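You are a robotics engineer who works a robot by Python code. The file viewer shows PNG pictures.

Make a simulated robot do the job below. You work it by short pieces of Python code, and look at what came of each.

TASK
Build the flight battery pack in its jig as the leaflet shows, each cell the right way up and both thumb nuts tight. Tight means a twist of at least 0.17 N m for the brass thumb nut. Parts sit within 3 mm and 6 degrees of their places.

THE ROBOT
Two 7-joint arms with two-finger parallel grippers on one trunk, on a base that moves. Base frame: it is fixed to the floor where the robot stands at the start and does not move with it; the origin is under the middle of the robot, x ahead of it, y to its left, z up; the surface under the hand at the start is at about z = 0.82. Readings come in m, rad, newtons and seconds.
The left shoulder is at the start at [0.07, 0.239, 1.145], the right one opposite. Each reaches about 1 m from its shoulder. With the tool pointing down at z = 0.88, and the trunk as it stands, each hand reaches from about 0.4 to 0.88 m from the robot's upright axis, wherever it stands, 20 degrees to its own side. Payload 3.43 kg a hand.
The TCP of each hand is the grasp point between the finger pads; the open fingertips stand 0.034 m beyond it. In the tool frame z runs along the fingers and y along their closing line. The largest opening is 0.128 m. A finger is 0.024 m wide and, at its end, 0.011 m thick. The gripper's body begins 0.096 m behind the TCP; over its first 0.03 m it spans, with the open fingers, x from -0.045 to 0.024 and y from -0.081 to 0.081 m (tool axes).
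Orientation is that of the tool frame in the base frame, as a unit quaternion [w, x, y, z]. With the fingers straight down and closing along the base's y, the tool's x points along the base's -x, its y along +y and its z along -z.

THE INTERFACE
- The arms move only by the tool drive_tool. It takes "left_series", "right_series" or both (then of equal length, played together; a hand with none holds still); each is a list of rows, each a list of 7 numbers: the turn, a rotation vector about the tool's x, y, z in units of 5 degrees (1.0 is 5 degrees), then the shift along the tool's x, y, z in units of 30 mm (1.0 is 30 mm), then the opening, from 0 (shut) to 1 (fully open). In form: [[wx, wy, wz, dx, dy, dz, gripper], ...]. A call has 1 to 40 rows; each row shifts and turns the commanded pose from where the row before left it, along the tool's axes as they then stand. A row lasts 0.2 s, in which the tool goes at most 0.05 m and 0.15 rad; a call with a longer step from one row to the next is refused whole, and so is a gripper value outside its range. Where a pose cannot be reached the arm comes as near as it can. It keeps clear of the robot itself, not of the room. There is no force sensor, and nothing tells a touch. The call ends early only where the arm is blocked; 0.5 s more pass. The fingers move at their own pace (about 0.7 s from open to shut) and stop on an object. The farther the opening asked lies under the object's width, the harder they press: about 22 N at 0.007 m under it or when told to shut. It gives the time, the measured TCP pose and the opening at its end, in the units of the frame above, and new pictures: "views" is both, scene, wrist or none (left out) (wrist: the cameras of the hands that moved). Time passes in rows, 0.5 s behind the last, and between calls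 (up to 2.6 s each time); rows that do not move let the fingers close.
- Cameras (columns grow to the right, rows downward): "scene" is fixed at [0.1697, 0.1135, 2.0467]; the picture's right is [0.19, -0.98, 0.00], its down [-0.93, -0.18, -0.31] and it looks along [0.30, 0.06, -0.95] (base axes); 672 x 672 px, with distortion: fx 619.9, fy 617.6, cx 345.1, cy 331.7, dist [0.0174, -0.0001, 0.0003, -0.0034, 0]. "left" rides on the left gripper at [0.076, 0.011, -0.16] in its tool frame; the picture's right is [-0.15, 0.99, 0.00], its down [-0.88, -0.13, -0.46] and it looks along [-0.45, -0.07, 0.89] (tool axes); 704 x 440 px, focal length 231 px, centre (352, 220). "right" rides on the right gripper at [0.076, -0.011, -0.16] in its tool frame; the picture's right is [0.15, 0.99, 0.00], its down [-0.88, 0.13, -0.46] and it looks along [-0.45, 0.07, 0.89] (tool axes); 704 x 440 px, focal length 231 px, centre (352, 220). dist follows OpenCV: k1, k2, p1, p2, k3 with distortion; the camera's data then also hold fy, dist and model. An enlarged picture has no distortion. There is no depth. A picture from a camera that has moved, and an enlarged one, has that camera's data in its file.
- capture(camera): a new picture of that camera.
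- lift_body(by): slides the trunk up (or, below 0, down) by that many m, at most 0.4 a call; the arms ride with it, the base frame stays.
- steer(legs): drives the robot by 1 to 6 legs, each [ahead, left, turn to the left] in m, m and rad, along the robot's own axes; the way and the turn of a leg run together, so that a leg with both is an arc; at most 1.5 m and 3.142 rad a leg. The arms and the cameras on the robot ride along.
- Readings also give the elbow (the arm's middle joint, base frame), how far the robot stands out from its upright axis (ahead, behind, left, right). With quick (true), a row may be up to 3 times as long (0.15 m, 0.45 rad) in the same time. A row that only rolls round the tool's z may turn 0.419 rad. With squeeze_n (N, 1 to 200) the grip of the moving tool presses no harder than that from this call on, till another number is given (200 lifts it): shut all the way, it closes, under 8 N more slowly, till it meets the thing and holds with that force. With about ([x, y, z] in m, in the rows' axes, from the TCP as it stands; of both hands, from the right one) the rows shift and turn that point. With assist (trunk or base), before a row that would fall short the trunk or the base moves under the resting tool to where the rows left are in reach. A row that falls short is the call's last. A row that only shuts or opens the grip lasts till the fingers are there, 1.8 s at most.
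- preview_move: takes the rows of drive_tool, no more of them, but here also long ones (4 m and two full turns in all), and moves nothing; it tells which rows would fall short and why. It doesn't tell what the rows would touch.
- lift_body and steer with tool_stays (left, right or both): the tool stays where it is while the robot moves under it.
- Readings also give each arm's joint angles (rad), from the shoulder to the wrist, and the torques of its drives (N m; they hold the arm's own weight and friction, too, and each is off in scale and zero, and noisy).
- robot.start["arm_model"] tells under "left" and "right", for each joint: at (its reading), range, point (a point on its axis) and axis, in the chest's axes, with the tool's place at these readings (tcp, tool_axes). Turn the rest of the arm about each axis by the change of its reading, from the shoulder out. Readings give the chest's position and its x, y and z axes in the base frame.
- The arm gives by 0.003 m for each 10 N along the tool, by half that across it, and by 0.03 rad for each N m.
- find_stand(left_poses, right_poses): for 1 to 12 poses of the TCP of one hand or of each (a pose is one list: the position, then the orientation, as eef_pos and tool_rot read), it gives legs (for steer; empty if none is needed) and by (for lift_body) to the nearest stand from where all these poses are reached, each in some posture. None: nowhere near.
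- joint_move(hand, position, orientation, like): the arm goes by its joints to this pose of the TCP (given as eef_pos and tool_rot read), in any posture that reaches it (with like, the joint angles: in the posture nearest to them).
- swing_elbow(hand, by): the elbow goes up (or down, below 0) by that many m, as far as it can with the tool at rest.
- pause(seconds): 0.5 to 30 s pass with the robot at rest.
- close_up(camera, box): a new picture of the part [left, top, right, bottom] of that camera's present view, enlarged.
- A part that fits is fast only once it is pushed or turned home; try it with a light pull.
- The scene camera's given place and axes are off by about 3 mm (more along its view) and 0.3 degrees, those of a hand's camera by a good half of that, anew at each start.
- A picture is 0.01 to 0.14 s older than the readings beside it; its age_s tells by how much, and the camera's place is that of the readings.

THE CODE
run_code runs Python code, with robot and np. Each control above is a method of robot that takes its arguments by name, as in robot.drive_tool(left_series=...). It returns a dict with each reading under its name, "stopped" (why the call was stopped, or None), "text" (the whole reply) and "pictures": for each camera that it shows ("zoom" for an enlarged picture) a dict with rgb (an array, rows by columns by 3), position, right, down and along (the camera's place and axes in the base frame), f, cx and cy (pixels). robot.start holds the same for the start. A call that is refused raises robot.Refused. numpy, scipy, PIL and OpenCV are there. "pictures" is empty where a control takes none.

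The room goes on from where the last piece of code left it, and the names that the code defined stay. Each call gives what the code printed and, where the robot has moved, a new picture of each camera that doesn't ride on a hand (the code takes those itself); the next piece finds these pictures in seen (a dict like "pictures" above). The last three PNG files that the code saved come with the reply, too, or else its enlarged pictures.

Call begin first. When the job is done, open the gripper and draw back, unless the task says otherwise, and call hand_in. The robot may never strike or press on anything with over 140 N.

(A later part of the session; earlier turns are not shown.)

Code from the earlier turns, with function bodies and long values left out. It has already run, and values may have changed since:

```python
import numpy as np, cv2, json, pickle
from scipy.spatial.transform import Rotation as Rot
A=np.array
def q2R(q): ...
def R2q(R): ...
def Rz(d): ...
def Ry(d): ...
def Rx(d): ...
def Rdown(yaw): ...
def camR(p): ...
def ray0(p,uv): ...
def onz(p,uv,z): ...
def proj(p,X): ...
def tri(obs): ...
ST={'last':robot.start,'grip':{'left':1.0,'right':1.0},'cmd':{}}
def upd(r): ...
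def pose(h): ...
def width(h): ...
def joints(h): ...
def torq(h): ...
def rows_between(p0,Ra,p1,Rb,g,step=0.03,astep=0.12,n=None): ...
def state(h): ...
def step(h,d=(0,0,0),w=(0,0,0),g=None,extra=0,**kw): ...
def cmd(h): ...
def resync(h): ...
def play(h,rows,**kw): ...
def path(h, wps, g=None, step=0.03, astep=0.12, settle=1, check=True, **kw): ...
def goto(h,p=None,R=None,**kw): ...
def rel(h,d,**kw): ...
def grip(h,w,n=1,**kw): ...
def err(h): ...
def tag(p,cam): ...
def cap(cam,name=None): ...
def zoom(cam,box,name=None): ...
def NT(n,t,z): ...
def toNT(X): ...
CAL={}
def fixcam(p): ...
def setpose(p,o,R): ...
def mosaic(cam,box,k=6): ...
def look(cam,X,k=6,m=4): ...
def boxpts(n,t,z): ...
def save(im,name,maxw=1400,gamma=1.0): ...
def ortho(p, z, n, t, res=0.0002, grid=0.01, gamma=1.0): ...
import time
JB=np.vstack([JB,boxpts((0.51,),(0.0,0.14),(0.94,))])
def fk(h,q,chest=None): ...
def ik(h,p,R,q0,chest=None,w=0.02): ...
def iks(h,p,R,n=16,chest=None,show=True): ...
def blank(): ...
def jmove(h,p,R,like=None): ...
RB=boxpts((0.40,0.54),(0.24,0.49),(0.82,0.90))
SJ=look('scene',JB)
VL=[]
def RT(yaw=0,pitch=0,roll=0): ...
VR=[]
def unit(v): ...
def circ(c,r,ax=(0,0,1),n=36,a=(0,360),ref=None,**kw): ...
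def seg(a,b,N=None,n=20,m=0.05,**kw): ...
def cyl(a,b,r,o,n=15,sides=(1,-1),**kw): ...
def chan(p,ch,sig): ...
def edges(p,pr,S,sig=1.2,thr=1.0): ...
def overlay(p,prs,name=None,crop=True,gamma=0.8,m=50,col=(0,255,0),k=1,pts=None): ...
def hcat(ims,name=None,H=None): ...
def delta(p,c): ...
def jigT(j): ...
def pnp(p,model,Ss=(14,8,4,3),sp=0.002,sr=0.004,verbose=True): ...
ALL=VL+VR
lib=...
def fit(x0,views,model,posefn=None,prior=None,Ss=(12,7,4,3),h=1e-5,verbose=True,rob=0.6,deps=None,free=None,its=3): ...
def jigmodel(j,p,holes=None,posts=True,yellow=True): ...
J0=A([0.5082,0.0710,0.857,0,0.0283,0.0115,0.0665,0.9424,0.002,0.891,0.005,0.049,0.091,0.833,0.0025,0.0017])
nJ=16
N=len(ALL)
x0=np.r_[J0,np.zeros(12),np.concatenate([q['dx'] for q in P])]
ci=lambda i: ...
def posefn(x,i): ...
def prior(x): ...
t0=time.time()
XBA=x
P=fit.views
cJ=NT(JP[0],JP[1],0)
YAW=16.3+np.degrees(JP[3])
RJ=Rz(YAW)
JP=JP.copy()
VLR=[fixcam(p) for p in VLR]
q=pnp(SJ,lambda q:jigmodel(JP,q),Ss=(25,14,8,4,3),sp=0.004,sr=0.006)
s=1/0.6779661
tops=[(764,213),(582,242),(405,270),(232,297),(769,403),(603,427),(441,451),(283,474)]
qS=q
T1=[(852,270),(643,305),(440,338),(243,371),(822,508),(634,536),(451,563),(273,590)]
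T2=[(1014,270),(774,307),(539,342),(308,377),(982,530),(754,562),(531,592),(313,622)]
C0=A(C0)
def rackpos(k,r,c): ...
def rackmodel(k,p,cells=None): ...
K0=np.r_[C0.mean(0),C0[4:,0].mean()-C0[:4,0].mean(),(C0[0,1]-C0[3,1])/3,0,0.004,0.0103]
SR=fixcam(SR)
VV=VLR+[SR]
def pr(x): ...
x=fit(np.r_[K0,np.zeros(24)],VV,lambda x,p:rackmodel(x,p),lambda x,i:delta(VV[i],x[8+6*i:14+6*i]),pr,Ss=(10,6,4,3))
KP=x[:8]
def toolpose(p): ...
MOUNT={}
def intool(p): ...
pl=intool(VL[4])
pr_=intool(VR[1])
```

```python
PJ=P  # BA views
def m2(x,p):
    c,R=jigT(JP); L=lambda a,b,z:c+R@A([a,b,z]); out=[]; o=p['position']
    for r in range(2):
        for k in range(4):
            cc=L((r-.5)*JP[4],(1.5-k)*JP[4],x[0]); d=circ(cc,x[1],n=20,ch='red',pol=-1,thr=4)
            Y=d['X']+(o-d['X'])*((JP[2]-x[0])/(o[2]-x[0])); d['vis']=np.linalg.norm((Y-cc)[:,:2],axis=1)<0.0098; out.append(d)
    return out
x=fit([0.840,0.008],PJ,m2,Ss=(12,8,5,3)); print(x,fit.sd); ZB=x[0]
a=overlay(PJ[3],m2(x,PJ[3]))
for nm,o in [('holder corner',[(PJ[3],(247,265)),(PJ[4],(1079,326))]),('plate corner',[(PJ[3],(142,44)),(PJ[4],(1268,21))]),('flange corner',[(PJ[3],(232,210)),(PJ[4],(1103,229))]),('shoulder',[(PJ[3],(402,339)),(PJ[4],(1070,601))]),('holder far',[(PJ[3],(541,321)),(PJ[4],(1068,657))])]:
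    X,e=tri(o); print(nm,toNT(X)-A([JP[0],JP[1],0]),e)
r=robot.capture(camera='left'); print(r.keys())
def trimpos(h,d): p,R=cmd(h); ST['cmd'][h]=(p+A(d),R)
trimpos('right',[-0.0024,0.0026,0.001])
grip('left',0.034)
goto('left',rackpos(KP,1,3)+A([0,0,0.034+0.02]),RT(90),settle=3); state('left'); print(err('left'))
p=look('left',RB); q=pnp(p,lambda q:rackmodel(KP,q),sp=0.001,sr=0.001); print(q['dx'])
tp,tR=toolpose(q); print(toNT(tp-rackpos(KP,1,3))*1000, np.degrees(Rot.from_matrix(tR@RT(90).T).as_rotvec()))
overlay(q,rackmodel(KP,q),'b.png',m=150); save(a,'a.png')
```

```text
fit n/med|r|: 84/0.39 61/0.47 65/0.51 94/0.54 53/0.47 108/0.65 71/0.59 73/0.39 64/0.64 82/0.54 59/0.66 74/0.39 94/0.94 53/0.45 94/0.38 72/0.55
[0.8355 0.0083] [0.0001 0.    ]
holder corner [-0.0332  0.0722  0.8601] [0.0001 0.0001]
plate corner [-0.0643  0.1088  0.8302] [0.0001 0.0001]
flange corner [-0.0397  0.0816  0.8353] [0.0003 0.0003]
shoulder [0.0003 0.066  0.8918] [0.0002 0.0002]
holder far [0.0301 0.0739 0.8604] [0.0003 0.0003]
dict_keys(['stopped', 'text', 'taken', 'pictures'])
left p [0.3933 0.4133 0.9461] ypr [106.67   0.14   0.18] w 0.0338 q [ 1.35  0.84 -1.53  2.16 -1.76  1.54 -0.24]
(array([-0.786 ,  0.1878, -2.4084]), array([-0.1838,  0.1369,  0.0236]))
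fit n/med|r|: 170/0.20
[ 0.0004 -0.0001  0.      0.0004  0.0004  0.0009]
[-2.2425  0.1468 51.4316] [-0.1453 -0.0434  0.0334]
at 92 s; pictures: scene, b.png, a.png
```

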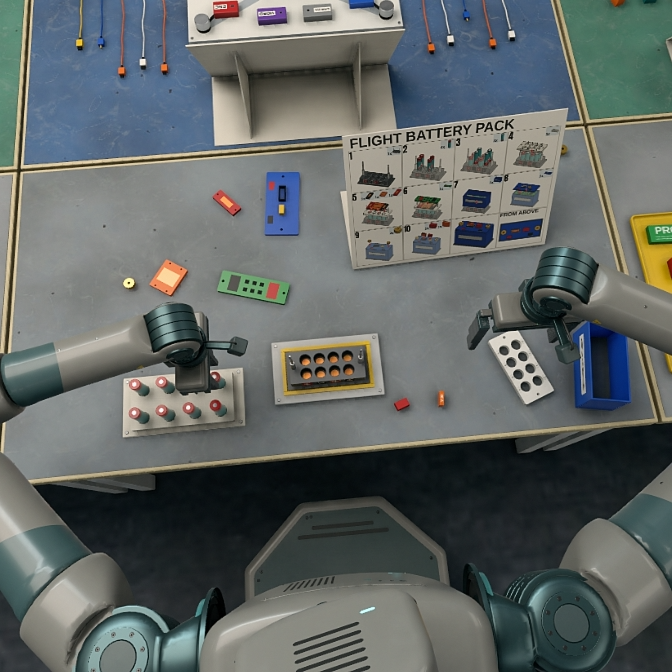

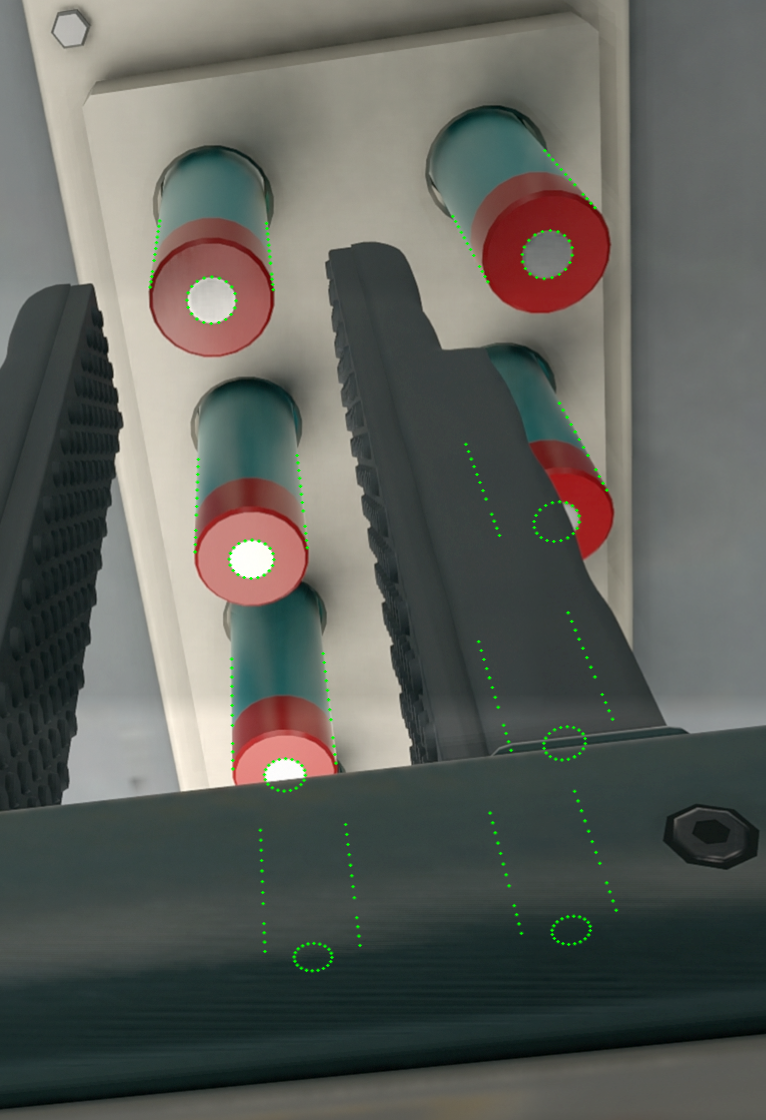

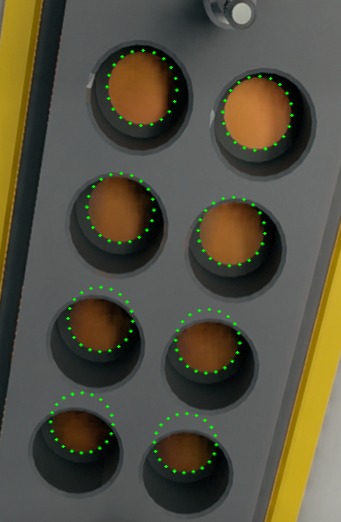

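```python
lib = r'''
def addmask(p):
    if p['cam']=='scene': return p
    q=intool(p); m=np.zeros(p['rgb'].shape[:2],np.uint8); w=p['w']/2
    def hull(P): cv2.fillConvexPoly(m,cv2.convexHull(np.round(proj(q,A(P))).astype(np.int32)),1)
    for s in (1,-1):
        hull([(x,s*y,z) for x in (-.0125,.0128) for y in (w-.0005,w+.0125) for z in (0.0345,0.0)])
        hull([(x,s*y,z) for x in (-.0128,.0128) for y,z in ((w-.0005,.012),(w+.022,.012),(w-.0005,-.096),(w+.027,-.096),(w+.027,-.03))])
    hull([(x,y,z) for x in (-.045,.025) for y in (-.082,.082) for z in (-.094,-.126)])
    p['mask']=m>0; return p
def rv(R): return np.degrees(Rot.from_matrix(R).as_rotvec())
def corr(h,tp,tR,wp,wR,gain=1.0,rot=True,settle=2,**kw):
    p,R=cmd(h); dR=Rot.from_rotvec(Rot.from_matrix(wR@tR.T).as_rotvec()*gain).as_matrix() if rot else np.eye(3)
    return goto(h,p+(wp-tp)*gain,dR@R,settle=settle,**kw)
RACK={(r,c) for r in range(2) for c in range(4)}
def racklook(h,rc):
    X=rackpos(KP,*rc); c=toNT(X)
    p=addmask(look(h,boxpts((c[0]-.07,c[0]+.07),(c[1]-.02,c[1]+.06),(0.85,0.90))))
    q=pnp(p,lambda q:rackmodel(KP,q,RACK),sp=0.0008,sr=0.0007,verbose=False); q['med']=np.median(np.abs(fit.res[0])); return q
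'''
open('lib7.py','w').write(lib); exec(lib)
X=rackpos(KP,1,3)
corr('left',tp,tR,X+A([0,0,0.034+0.006]),RT(90))
for i in range(3):
    q=racklook('left',(1,3)); tp,tR=toolpose(q); print(toNT(tp-X)*1000, toNT(rv(tR@RT(90).T)),q['dx'][:3]*1000,q['med'],err('left')[0])
    if np.abs(toNT(tp-X)[:2]).max()<0.0005: break
    corr('left',tp,tR,X+A([0,0,0.034+0.006]),RT(90))
corr('left',tp,tR,X+A([0,0,0.034-0.013]),RT(90),step=0.01)
q=racklook('left',(1,3)); tp,tR=toolpose(q); print(toNT(tp-X)*1000, toNT(rv(tR@RT(90).T)),q['dx'][:3]*1000,q['med'],err('left')[0])
q2=dict(q); q2['rgb']=np.where(q['mask'][...,None],(q['rgb']*A([1,1,1.5])).clip(0,255).astype(np.uint8),q['rgb'])
overlay(q2,rackmodel(KP,q),'a.png',m=100);
```

```text
[-0.2023  0.1802 40.7482] [-0.0756  0.0878  0.0039] [ 0.1828  0.0711 -1.0665] 0.21089225582537197 [-1.3765  0.0859 -1.4768]
[-0.0403 -0.9058 21.8136] [-0.1583  0.0042 -0.0336] [0.2577 0.0609 0.4331] 0.1649918324296769 [-1.922  -0.4994 -0.2286]
at 93 s; pictures: scene, a.png
```

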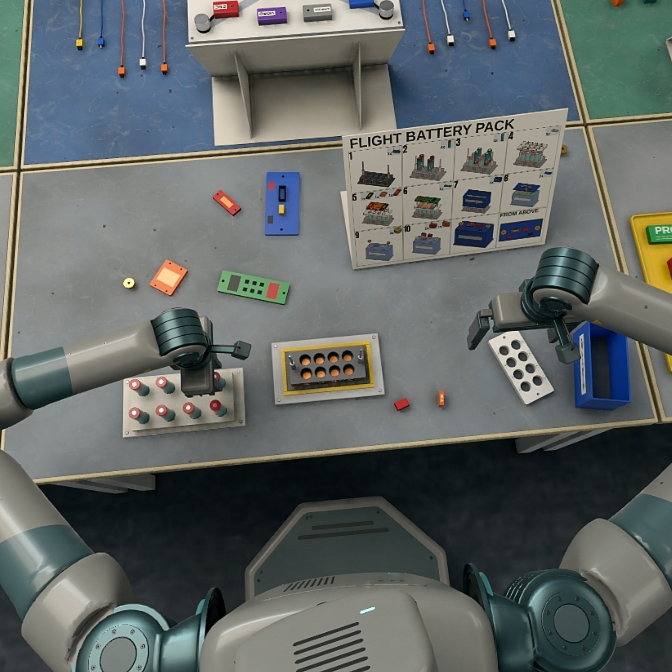

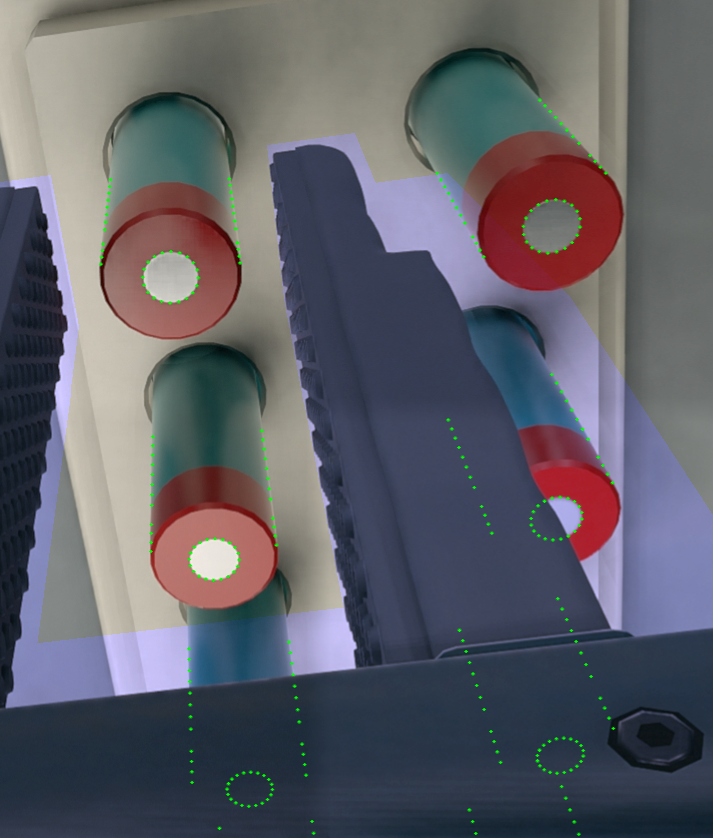

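```python
r=grip('left',0.0,n=2); print(width('left'))
q=racklook('left',(1,3)); tp,tR=toolpose(q); print(toNT(tp-X)*1000, toNT(rv(tR@RT(90).T)))
rel('left',[0,0,0.03],step=0.006); print(width('left'))
rel('left',[0,0,0.06]); print(width('left'))
def handlook(h,zr=(0.0,0.10),xr=(-0.03,0.03),yr=(-0.03,0.03)):
    p,R=pose(h); return addmask(look(h,[p+R@A([x,y,z]) for x in xr for y in yr for z in zr]))
p=handlook('left'); save(p,'a.png'); save(q,'b.png')
```

```text
0.02
[-0.0741 -1.2463 21.4048] [-0.1446  0.073  -0.0317]
0.02
0.02
at 97 s; pictures: scene, a.png, b.png
```

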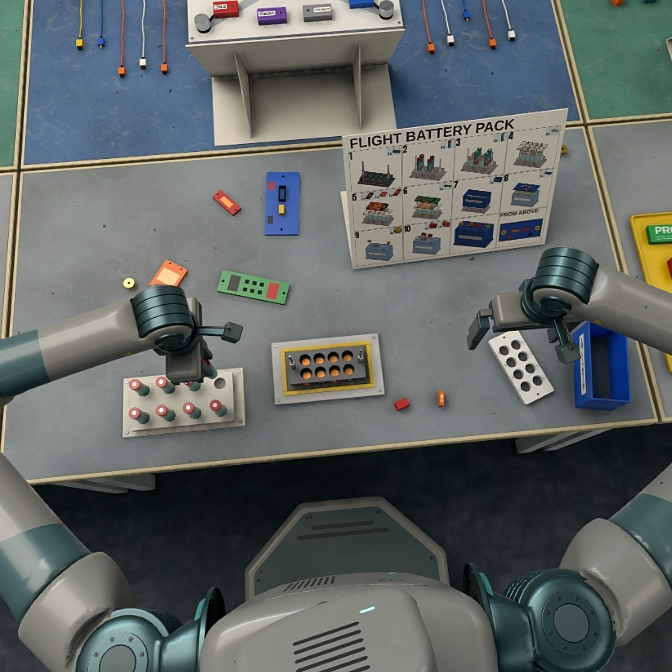

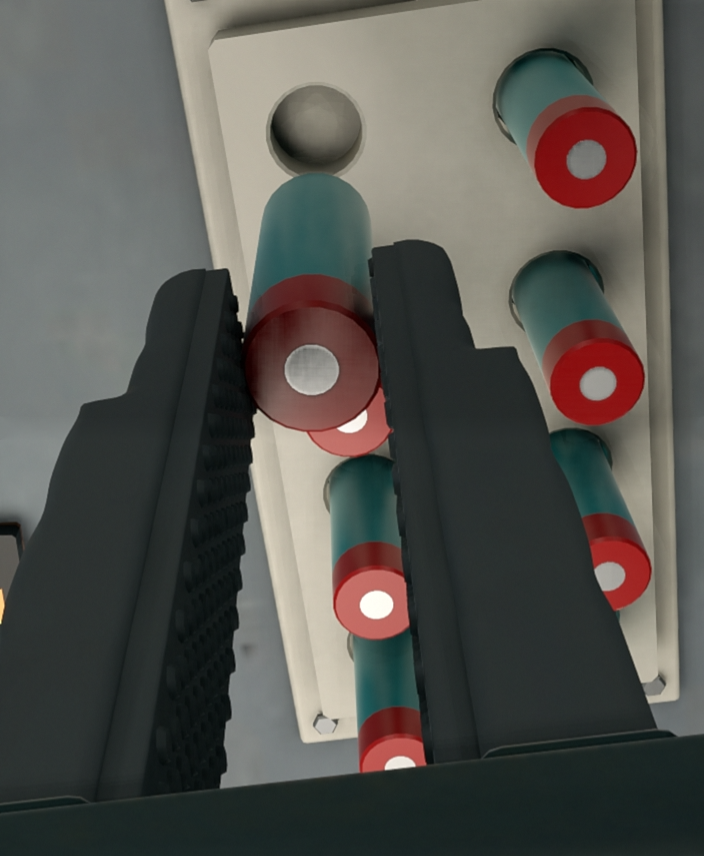

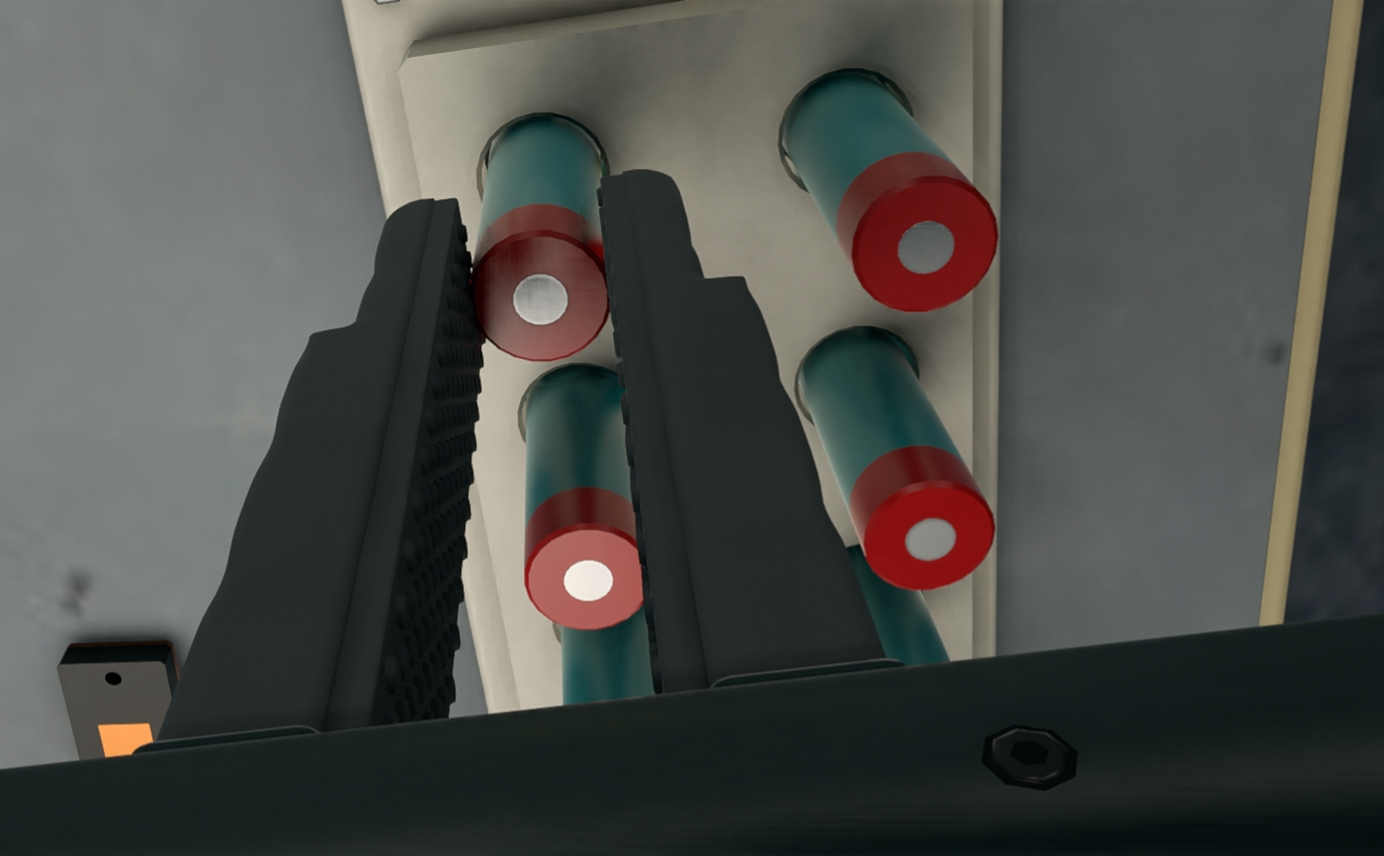

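```python
RACK.discard((1,3))
def hole(r,c,z=0.860): return NT(JP[0]+(r-.5)*JP[4],JP[1]+(1.5-c)*JP[4],z)
path('left',[(NT(0.496,0.283,1.06),None),(hole(1,2,1.06),RT(90))],settle=2); state('left')
goto('right',NT(0.50,-0.16,1.02),RT(0,0,45),settle=2); state('right')
pl=addmask(look('left',JB))
c=toNT(pose('left')[0])
pr_=addmask(look('right',np.vstack([JB,boxpts((c[0]-.02,c[0]+.02),(c[1]-.02,c[1]+.02),(0.96,1.06))])))
save(pl,'a.png'); save(pr_,'b.png')
```

```text
left p [0.4859 0.1977 1.0591] ypr [106.67   0.07   0.09] w 0.02 q [ 1.56  0.27 -1.46  1.86 -1.55  1.67  0.03]
right p [ 0.5251 -0.009   1.0206] ypr [16.76 -0.1  45.03] w 0.1279 q [ 1.16  1.17 -1.25  2.05 -1.16  1.03 -2.47]
at 102 s; pictures: scene, a.png, b.png
```

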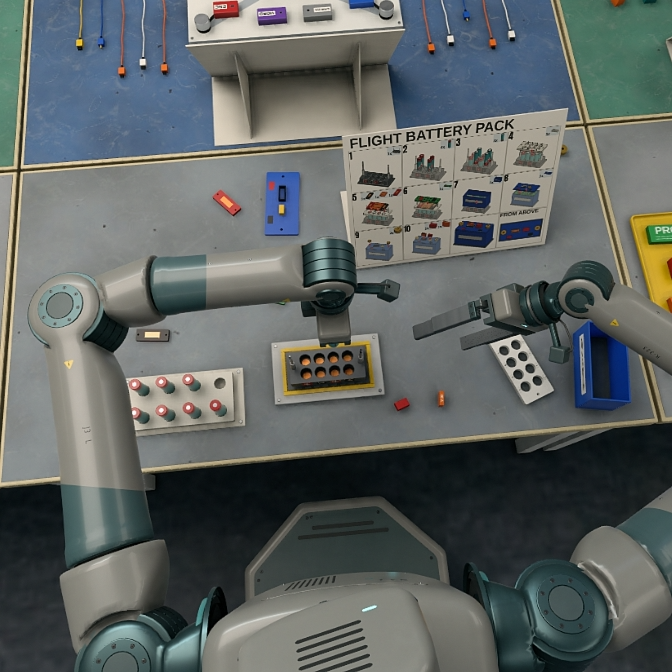

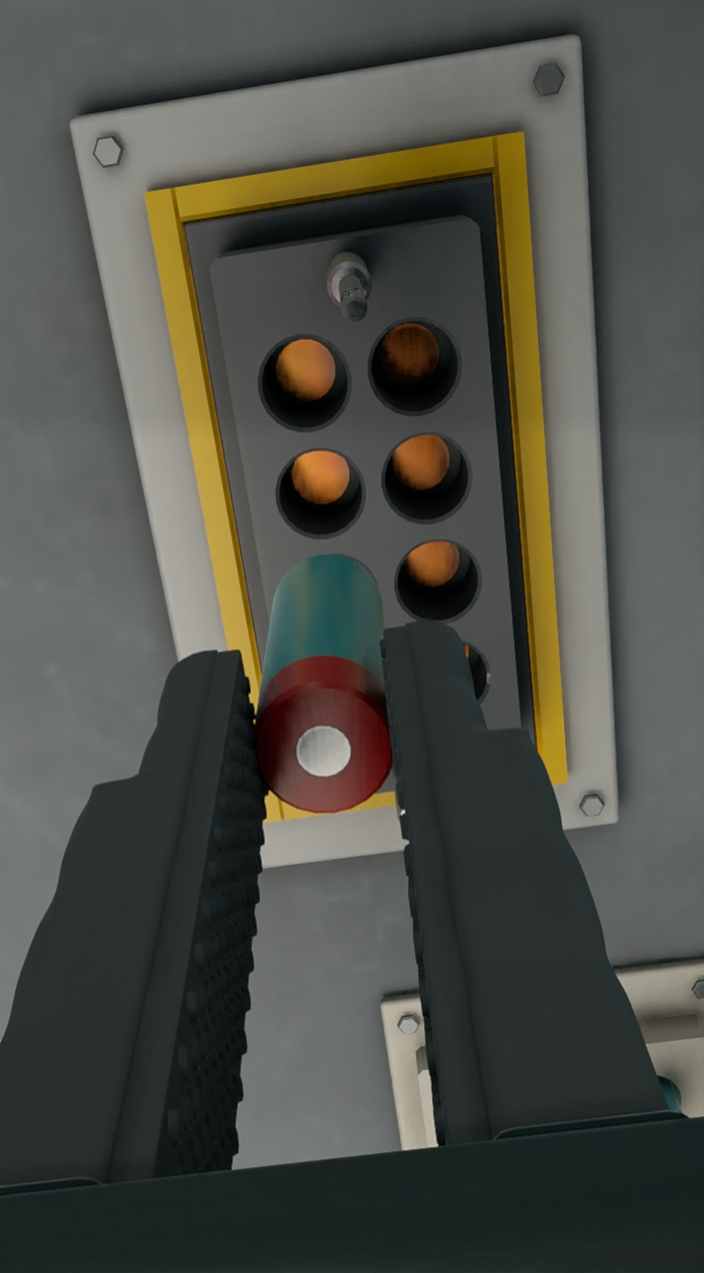

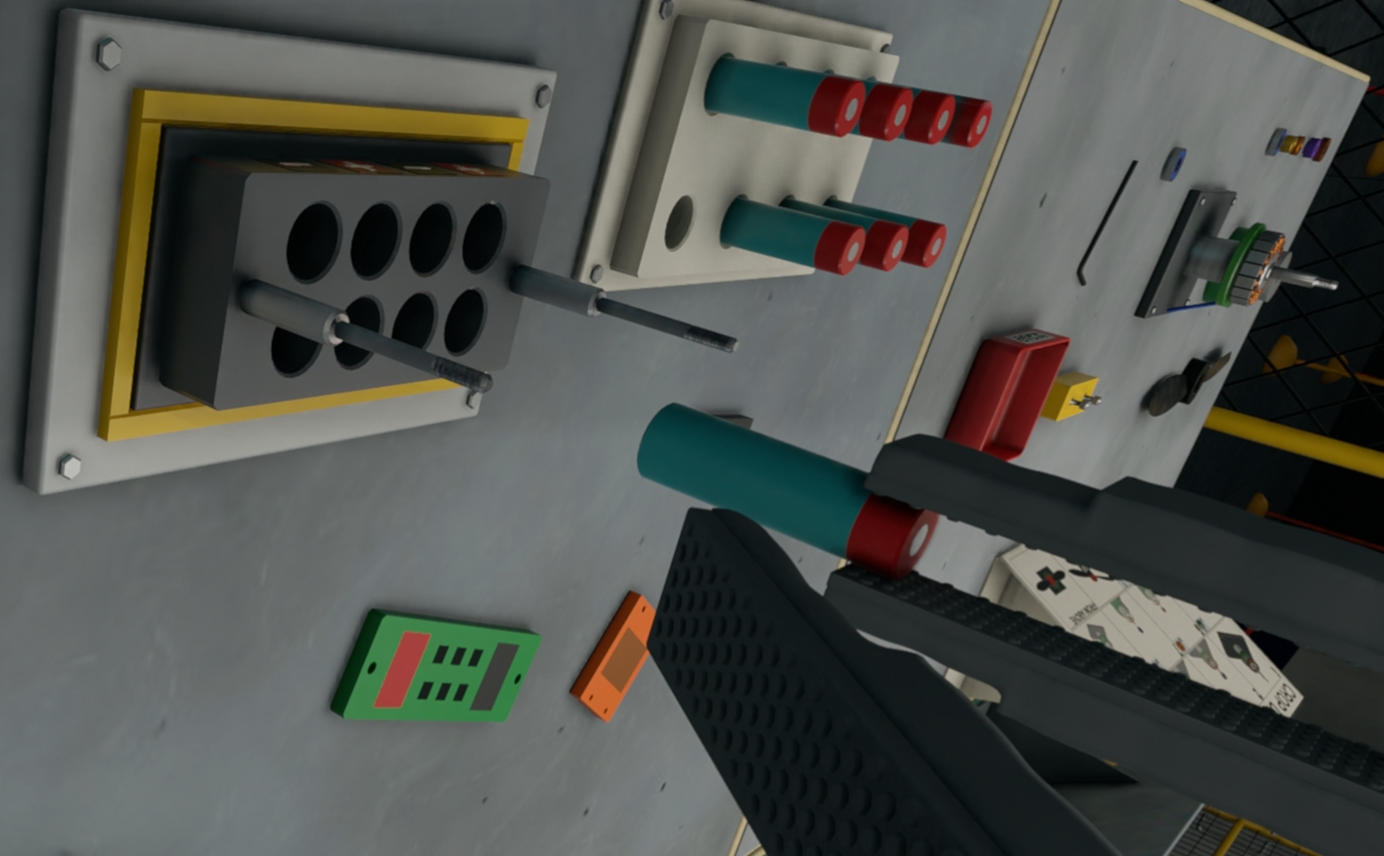

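```python
lib = r'''
RC=0.0103; LC=0.065
def cellmodel(x,p,frame=None,plus=True,L=None,top=True):
    # x: near-end centre (3) and far-end offset (2) in the tool frame
    t,R=(np.zeros(3),np.eye(3)) if frame is None else frame
    L=LC if L is None else L
    a=t+R@A(x[:3]); ax=R@unit([x[3],x[4],L]); b=a+ax*L; o=p['position']; out=[]
    if top:
        if plus:
            out.append(circ(a,0.00405,ax,n=24,ch='red',pol=1,thr=4))
        else:
            out.append(circ(a,RNEG,ax,n=30,ch='g',pol=-1,thr=2))
    if plus: out+=cyl(a+ax*0.016,b-ax*0.002,RC,o,n=20,ch='teal',pol=-1,thr=2)
    else:
        out+=cyl(a+ax*0.016,b-ax*0.014,RC,o,n=20,ch='teal',pol=-1,thr=2)
        out+=cyl(b-ax*0.010,b-ax*0.002,RC,o,n=5,ch='red',pol=-1,thr=3)
    out.append(circ(b-ax*0.0005,RC,ax,n=20,a=(-70,70),ref=o-b,ch='teal' if plus else 'red',pol=-1,thr=2))
    return out
FILLED={}
def jigfull(p):
    out=jigmodel(JP,p,holes={(r,c) for r in range(2) for c in range(4)}-set(FILLED))
    return out
def jigpnp(p,Ss=(10,6,4,3)):
    q=pnp(p,jigfull,Ss=Ss,sp=0.0008,sr=0.0007,verbose=False); q['med']=np.median(np.abs(fit.res[0])); q['n']=len(fit.res[0]); q['sd']=fit.sd; return q
'''
open('lib8.py','w').write(lib); exec(lib)
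ql=jigpnp(pl); qr=jigpnp(pr_); print(ql['dx'],ql['med'],qr['dx'],qr['med'])
F=toolpose(ql)
x=fit([0.001,0,0.0214,0,0,0.065],[ql,qr],lambda x,p:cellmodel(x,p,F,L=x[5]),Ss=(14,8,4,3)); print(x*1000,fit.sd*1000)
a=overlay(ql,cellmodel(x,ql,F,L=x[5]),k=2); b=overlay(qr,cellmodel(x,qr,F,L=x[5]),k=2); hcat([a,b],'a.png')
x=fit([0.001,0,0.0214,0,0],[ql],lambda x,p:cellmodel(x,p,F),Ss=(14,8,4,3)); print(x*1000,fit.sd*1000)
```

```text
[ 0.0007 -0.0006 -0.0005  0.0002  0.0002  0.0007] 0.18568694771533312 [ 0.0008  0.0011 -0.0015  0.0008  0.0009  0.0002] 0.35573441075798207
fit n/med|r|: 63/0.29 73/0.70
[-1.0761 -0.6609 20.7659 -0.2425  0.6459 70.2191] [0.0854 0.059  0.1129 0.1373 0.1052 0.1638]
fit n/med|r|: 63/0.20
[-0.6306 -0.5806 19.6937  0.9969  0.9497] [0.5906 0.1086 1.3974 0.2674 0.1067]
at 102 s; pictures: a.png
```

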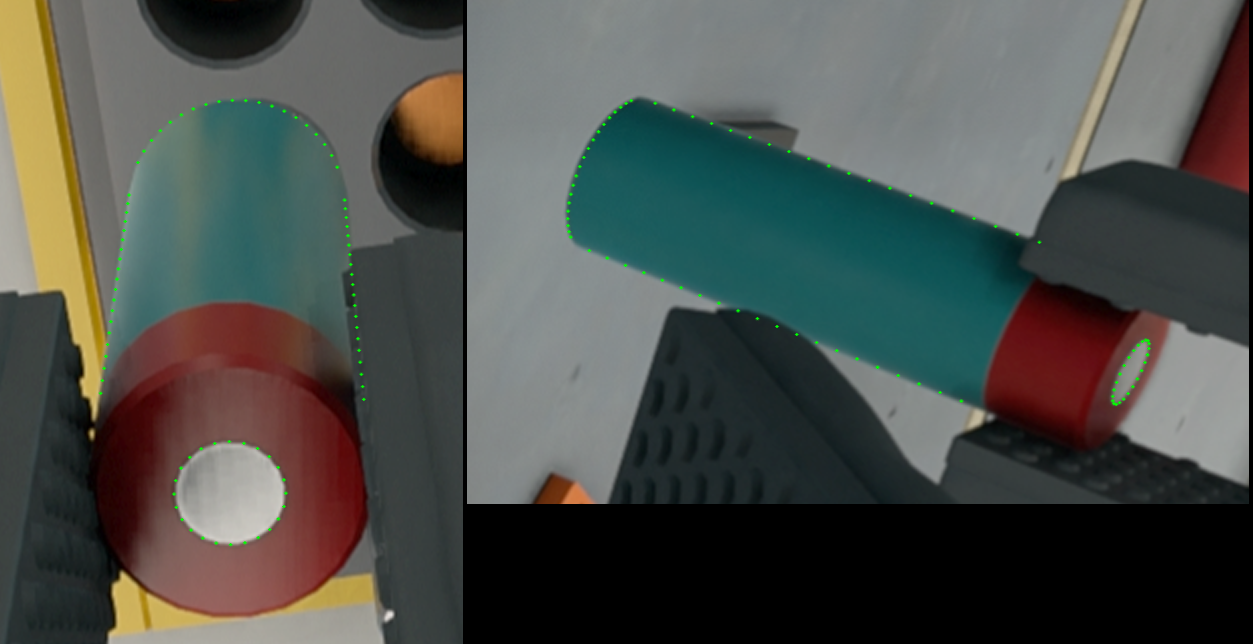

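```python
LC=0.0701; RC=0.0104; ZB=0.8355
HC={'left':A([-0.00108,-0.00066,0.0208,-0.00024,0.00065])}
def cellfit(q,x0,plus=True,sz=0.0003,Ss=(12,7,4,3)):
    t=intool(q)
    x=fit(x0,[t],lambda x,p:cellmodel(x,p,None,plus),prior=lambda x:(x-x0)/A([0.002,0.002,sz,0.003,0.003]),Ss=Ss,verbose=False)
    return x,np.median(np.abs(fit.res[0])),len(fit.res[0])
def cellworld(q,x):
    tp,tR=toolpose(q); a=tp+tR@x[:3]; ax=tR@unit([x[3],x[4],LC]); return a+ax*LC,ax
def cell_check(h,rc,plus=True,name=None):
    q=jigpnp(addmask(look(h,JB)))
    x,m,n=cellfit(q,HC[h],plus); b,ax=cellworld(q,x); e=toNT(b-hole(*rc))
    print('bottom-hole mm',np.round(e*1000,2),'tilt deg',np.round(np.degrees(toNT(ax)[:2]),2),'inhand',np.round(x*1000,2),'fit %.2f/%d jig %.2f/%d'%(m,n,q['med'],q['n']),'err',np.round(toNT(err(h)[0]),1))
    if name: overlay(q,jigfull(q)+cellmodel(x,q,toolpose(q),plus),name,m=30)
    return q,x,b,ax
def cell_corr(h,q,x,b,ax,target,gain=1.0,rot=True,**kw):
    tp,tR=toolpose(q); v=np.cross(ax,[0,0,-1.]) if rot else np.zeros(3); dR=Rot.from_rotvec(v).as_matrix()
    return corr(h,tp,tR,target-dR@(b-tp),dR@tR,gain,**kw)
goto('left',hole(1,2,0.872+0.091),RT(90),settle=2)
o=cell_check('left',(1,2)); cell_corr('left',*o,hole(1,2,0.864))
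o=cell_check('left',(1,2),name='a.png')
```

```text
bottom-hole mm [-1.1   0.18 10.69] tilt deg [-0.69  0.29] inhand [-1.1  -0.63 20.78 -0.44  0.71] fit 0.21/56 jig 0.20/212 err [-0.6 -1.  -0.3]
bottom-hole mm [0.23 0.05 3.81] tilt deg [ 0.11 -0.17] inhand [-1.11 -0.63 20.79 -0.33  0.6 ] fit 0.18/57 jig 0.20/216 err [-0.3 -0.3  0.1]
at 105 s; pictures: scene, a.png
```

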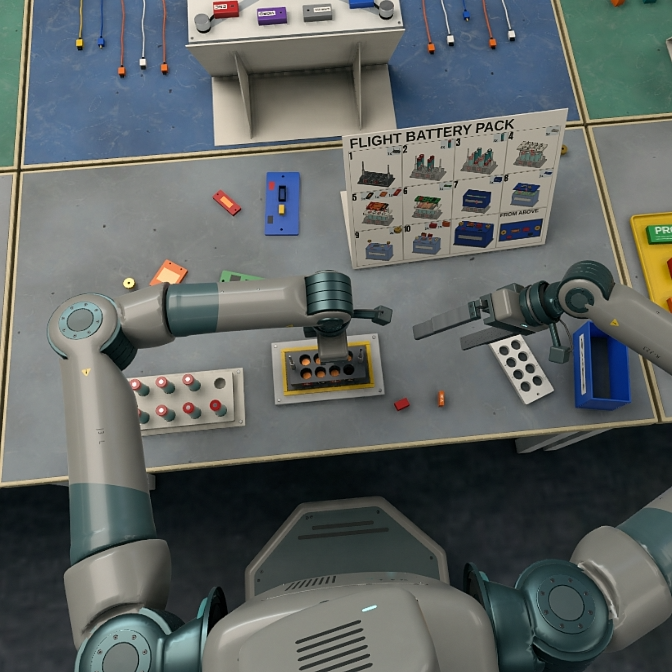

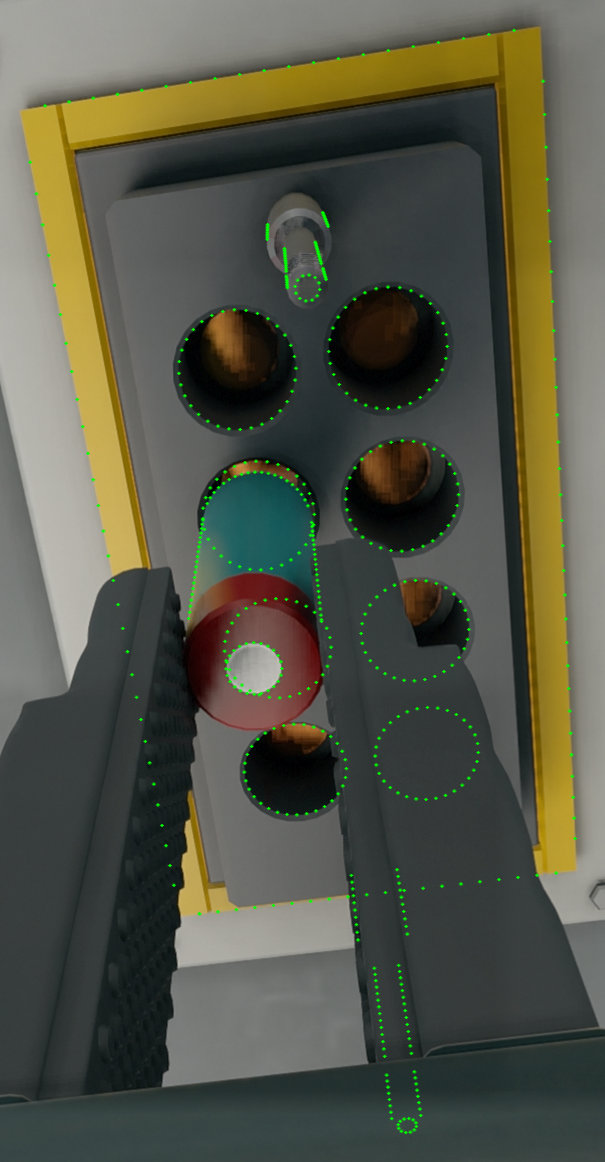

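```python
HC['left']=o[1].copy()
def topcheck(h,rc,plus=True,name=None):
    q=jigpnp(addmask(look(h,JB))); t=intool(q); x0=HC[h]
    def m(x,p):
        a=A(x[:3]); return [circ(a,0.00405,(0,0,1),n=30,ch='red',pol=1,thr=4)] if plus else [circ(a,RNEG,(0,0,1),n=30,ch='g',pol=-1,thr=2)]
    x=fit(x0[:3],[t],m,prior=lambda x:(x-x0[:3])/A([0.0002,0.002,0.003]),Ss=(14,7,4,3),verbose=False)
    tp,tR=toolpose(q); a=tp+tR@x
    print('top-hole mm',np.round(toNT(a-hole(*rc,ZB+LC))*1000,2),'slip',np.round((x-x0[:3])*1000,2),'err',np.round(toNT(err(h)[0]),1),'w',width(h),'tq',torq(h))
    if name: save(q,name)
    return q,a
print(torq('left'))
rel('left',[0,0,-0.012],step=0.004); q,a=topcheck('left',(1,2))
rel('left',[0,0,-0.012],step=0.004); q,a=topcheck('left',(1,2),name='a.png')
```

```text
[27.34 -0.38 10.87  1.07  0.04 -0.14  0.08]
top-hole mm [ 0.03 -0.36 17.18] slip [ 0.   -0.01  0.01] err [-0.7 -2.1 -0.2] w 0.02 tq [26.95 -0.99 10.69  0.13  0.   -0.27  0.1 ]
top-hole mm [-0.41 -0.55  5.8 ] slip [ 0.   -0.02  0.01] err [-1.9 -2.3  0.7] w 0.02 tq [26.26 -0.61 10.51  1.42  0.14 -0.62  0.14]
a.png scaled by 0.8288928359976317
at 107 s; pictures: scene, a.png
```

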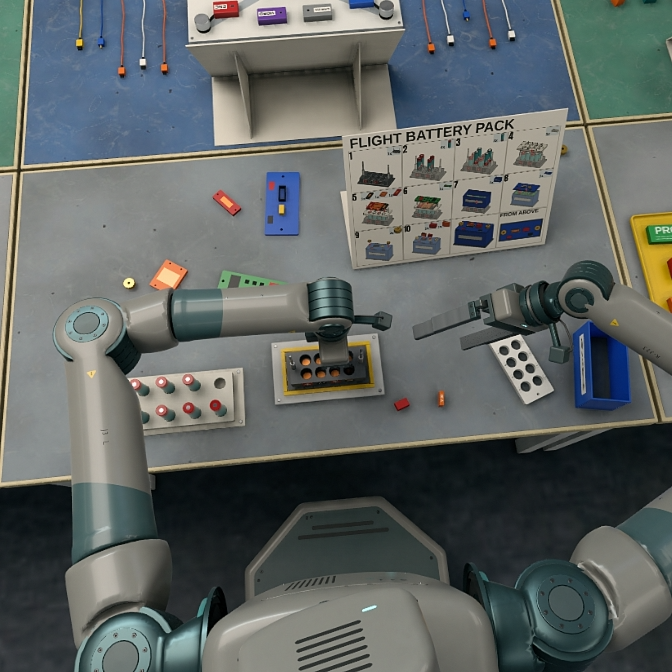

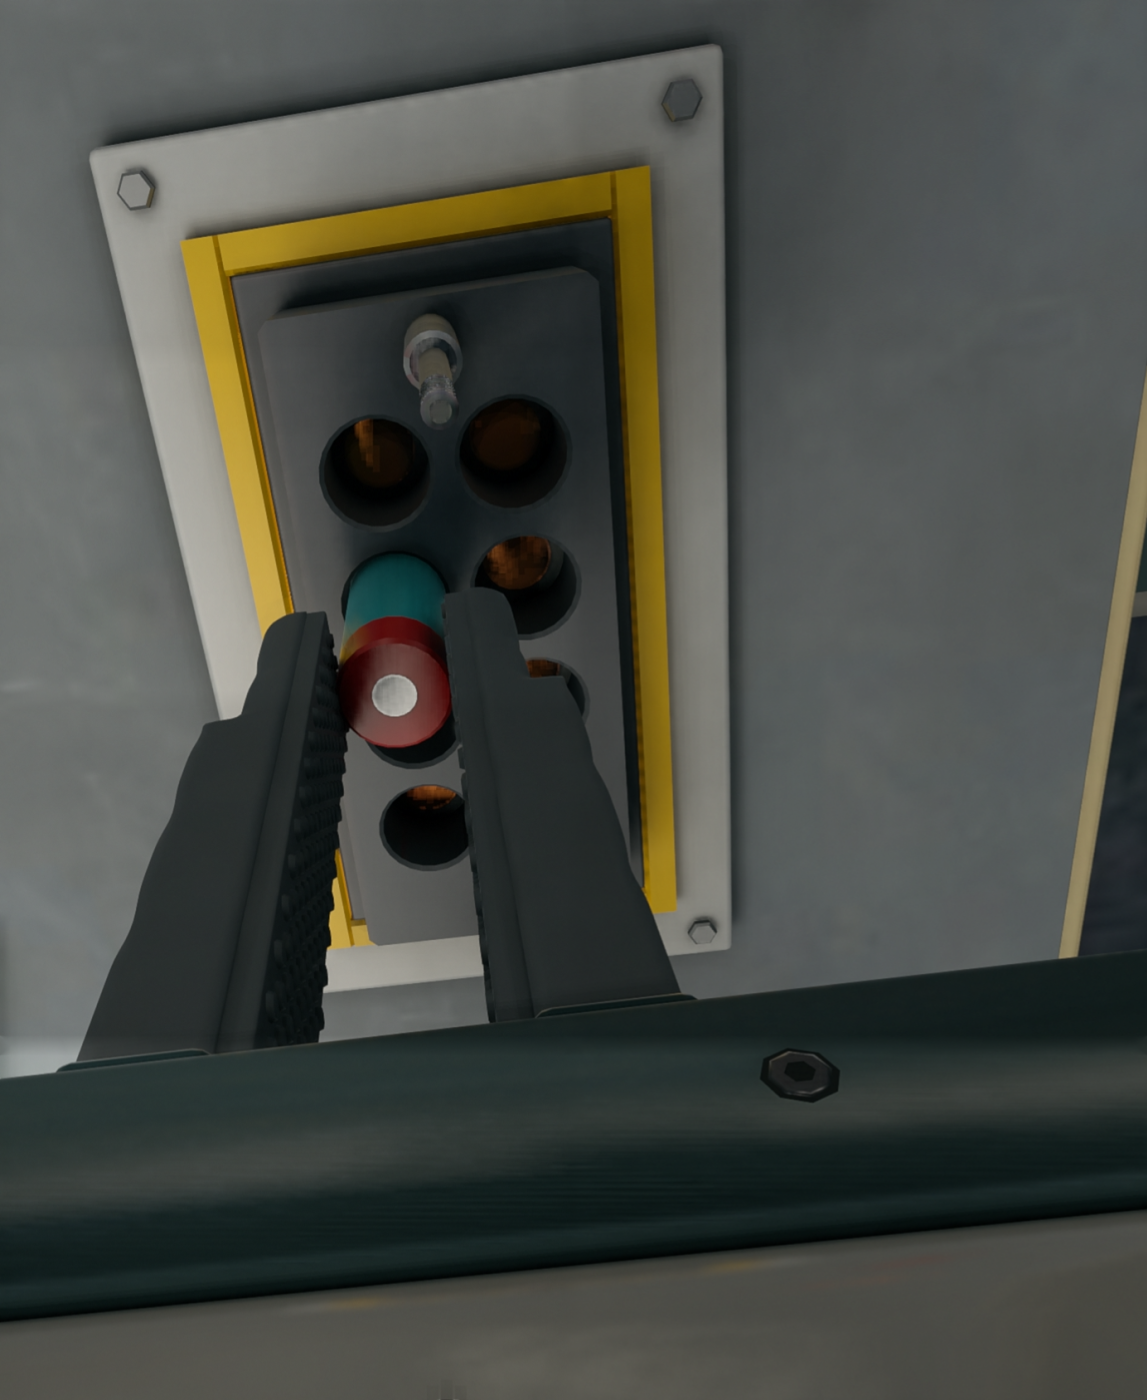

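```python
rel('left',[0,0.0004,0])
for i in range(4):
    rel('left',[0,0,-0.002]); q,a=topcheck('left',(1,2))
blank()
```

```text
top-hole mm [-0.05 -0.17  3.3 ] slip [-0.   -0.01  0.01] err [-0.7 -1.6 -1. ] w 0.02 tq [26.42  0.28 10.01  0.45  0.   -0.26  0.17]
top-hole mm [0.14 0.13 1.31] slip [-0.   -0.01  0.01] err [ 0.  -1.4 -0.5] w 0.02 tq [26.32 -0.2  10.08  0.88  0.09 -0.23  0.14]
top-hole mm [0.13 0.15 1.1 ] slip [-0.   -0.01  0.01] err [ 0.1 -1.3  1.3] w 0.02 tq [25.17 -0.92  9.86  0.49  0.   -0.2  -0.07]
top-hole mm [0.35 0.11 0.99] slip [-0.   -0.01  0.  ] err [ 0.3 -1.4  3.2] w 0.02 tq [24.34 -0.28  8.45  0.24 -0.3  -0.1   0.05]
at 110 s; pictures: scene, z.png
```

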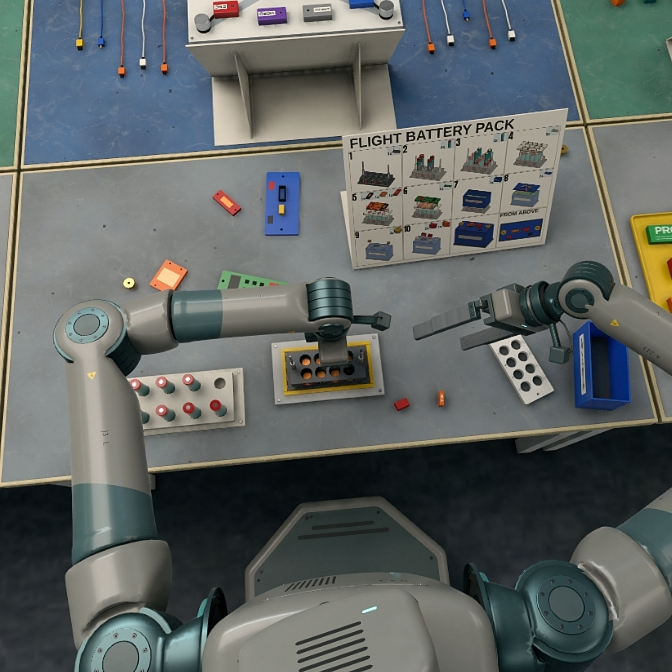

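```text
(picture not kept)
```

```python
rel('left',[0,0,-0.002]); q,a=topcheck('left',(1,2))
rel('left',[0,0,0.005],step=0.002); q,a=topcheck('left',(1,2))
rel('left',[0,0,0.003],step=0.002); q,a=topcheck('left',(1,2))
blank()
```

```text
top-hole mm [0.25 0.08 0.92] slip [-0.01  0.01  0.04] err [ 0.2 -1.4  5.1] w 0.02 tq [21.18 -0.49  5.88 -0.82 -0.28 -0.36  0.09]
top-hole mm [ 0.39 -0.02  1.04] slip [ 0.01 -0.01  0.01] err [ 0.4 -1.5  0.2] w 0.02 tq [26.36 -0.53 10.09  0.46 -0.19 -0.15  0.16]
top-hole mm [0.41 0.24 2.51] slip [ 0.   -0.    0.05] err [-0.1 -0.4 -1.7] w 0.02 tq [28.24 -0.68 10.63  1.68  0.02  0.02  0.15]
at 112 s; pictures: scene, z.png
```

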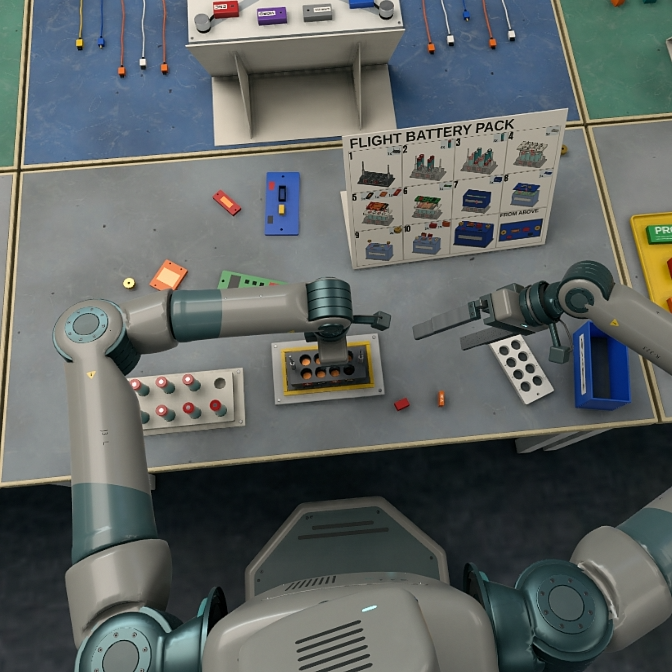

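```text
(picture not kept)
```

```python
ZB=0.8365
rel('left',[0,0,-0.0025],step=0.002)
grip('left',0.027,n=2); rel('left',[0,0,0.03],step=0.01)
FILLED[(1,2)]='+'
rel('left',[0,0,0.06])
def pick_cell(rc,depth=0.013,h='left'):
    X=rackpos(KP,*rc); grip(h,0.034)
    path(h,[(X+A([0,0,0.12]),RT(90)),(X+A([0,0,0.034+0.008]),RT(90))],settle=2)
    for i in range(3):
        q=racklook(h,rc); tp,tR=toolpose(q); e=toNT(tp-X)
        print('pick',np.round(e*1000,2),np.round(toNT(rv(tR@RT(90).T)),2),'%.2f'%q['med'])
        assert q['med']<0.6 and np.abs(e[:2]).max()<0.005
        if np.abs(e[:2]).max()<0.0015: break
        corr(h,tp,tR,X+A([0,0,0.034+0.008]),RT(90))
    corr(h,tp,tR,X+A([0,0,0.034-depth]),RT(90),step=0.01)
    for i in range(3):
        q=racklook(h,rc); tp,tR=toolpose(q); e=toNT(tp-X); print('pick',np.round(e*1000,2),'%.2f'%q['med'])
        if abs(e[0])<0.0007 and abs(e[1])<0.0015 and abs(e[2]-0.034+depth)<0.001: break
        corr(h,tp,tR,X+A([0,0,0.034-depth]),RT(90))
    grip(h,0,n=2); assert 0.018<width(h)<0.022,width(h)
    q=racklook(h,rc); tp,tR=toolpose(q); a=tR.T@(X-tp)
    rel(h,[0,0,0.027],step=0.007,settle=0); goto(h,A([X[0],X[1],1.06]),None,settle=1); RACK.discard(rc)
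    HC[h]=np.r_[a,0,0]
    p=handlook(h); x,m,n=cellfit(p,HC[h]); HC[h]=x; print('in hand',np.round(x*1000,2),m,n,width(h))
    return p
p=pick_cell((0,3)); t=intool(p); overlay(t,cellmodel(HC['left'],t),'a.png',k=2);
```

```text
pick [-2.51 -1.78 38.71] [-0.14  0.13 -0.07] 0.20
pick [-0.32 -0.45 42.21] [-0.15 -0.   -0.  ] 0.20
pick [ 1.23  0.35 21.74] 0.16
pick [ 0.09  0.09 21.78] 0.12
in hand [ 0.17 -0.67 21.67  0.05  0.74] 0.08625239588135539 67 0.0197
at 126 s; pictures: scene, a.png
```

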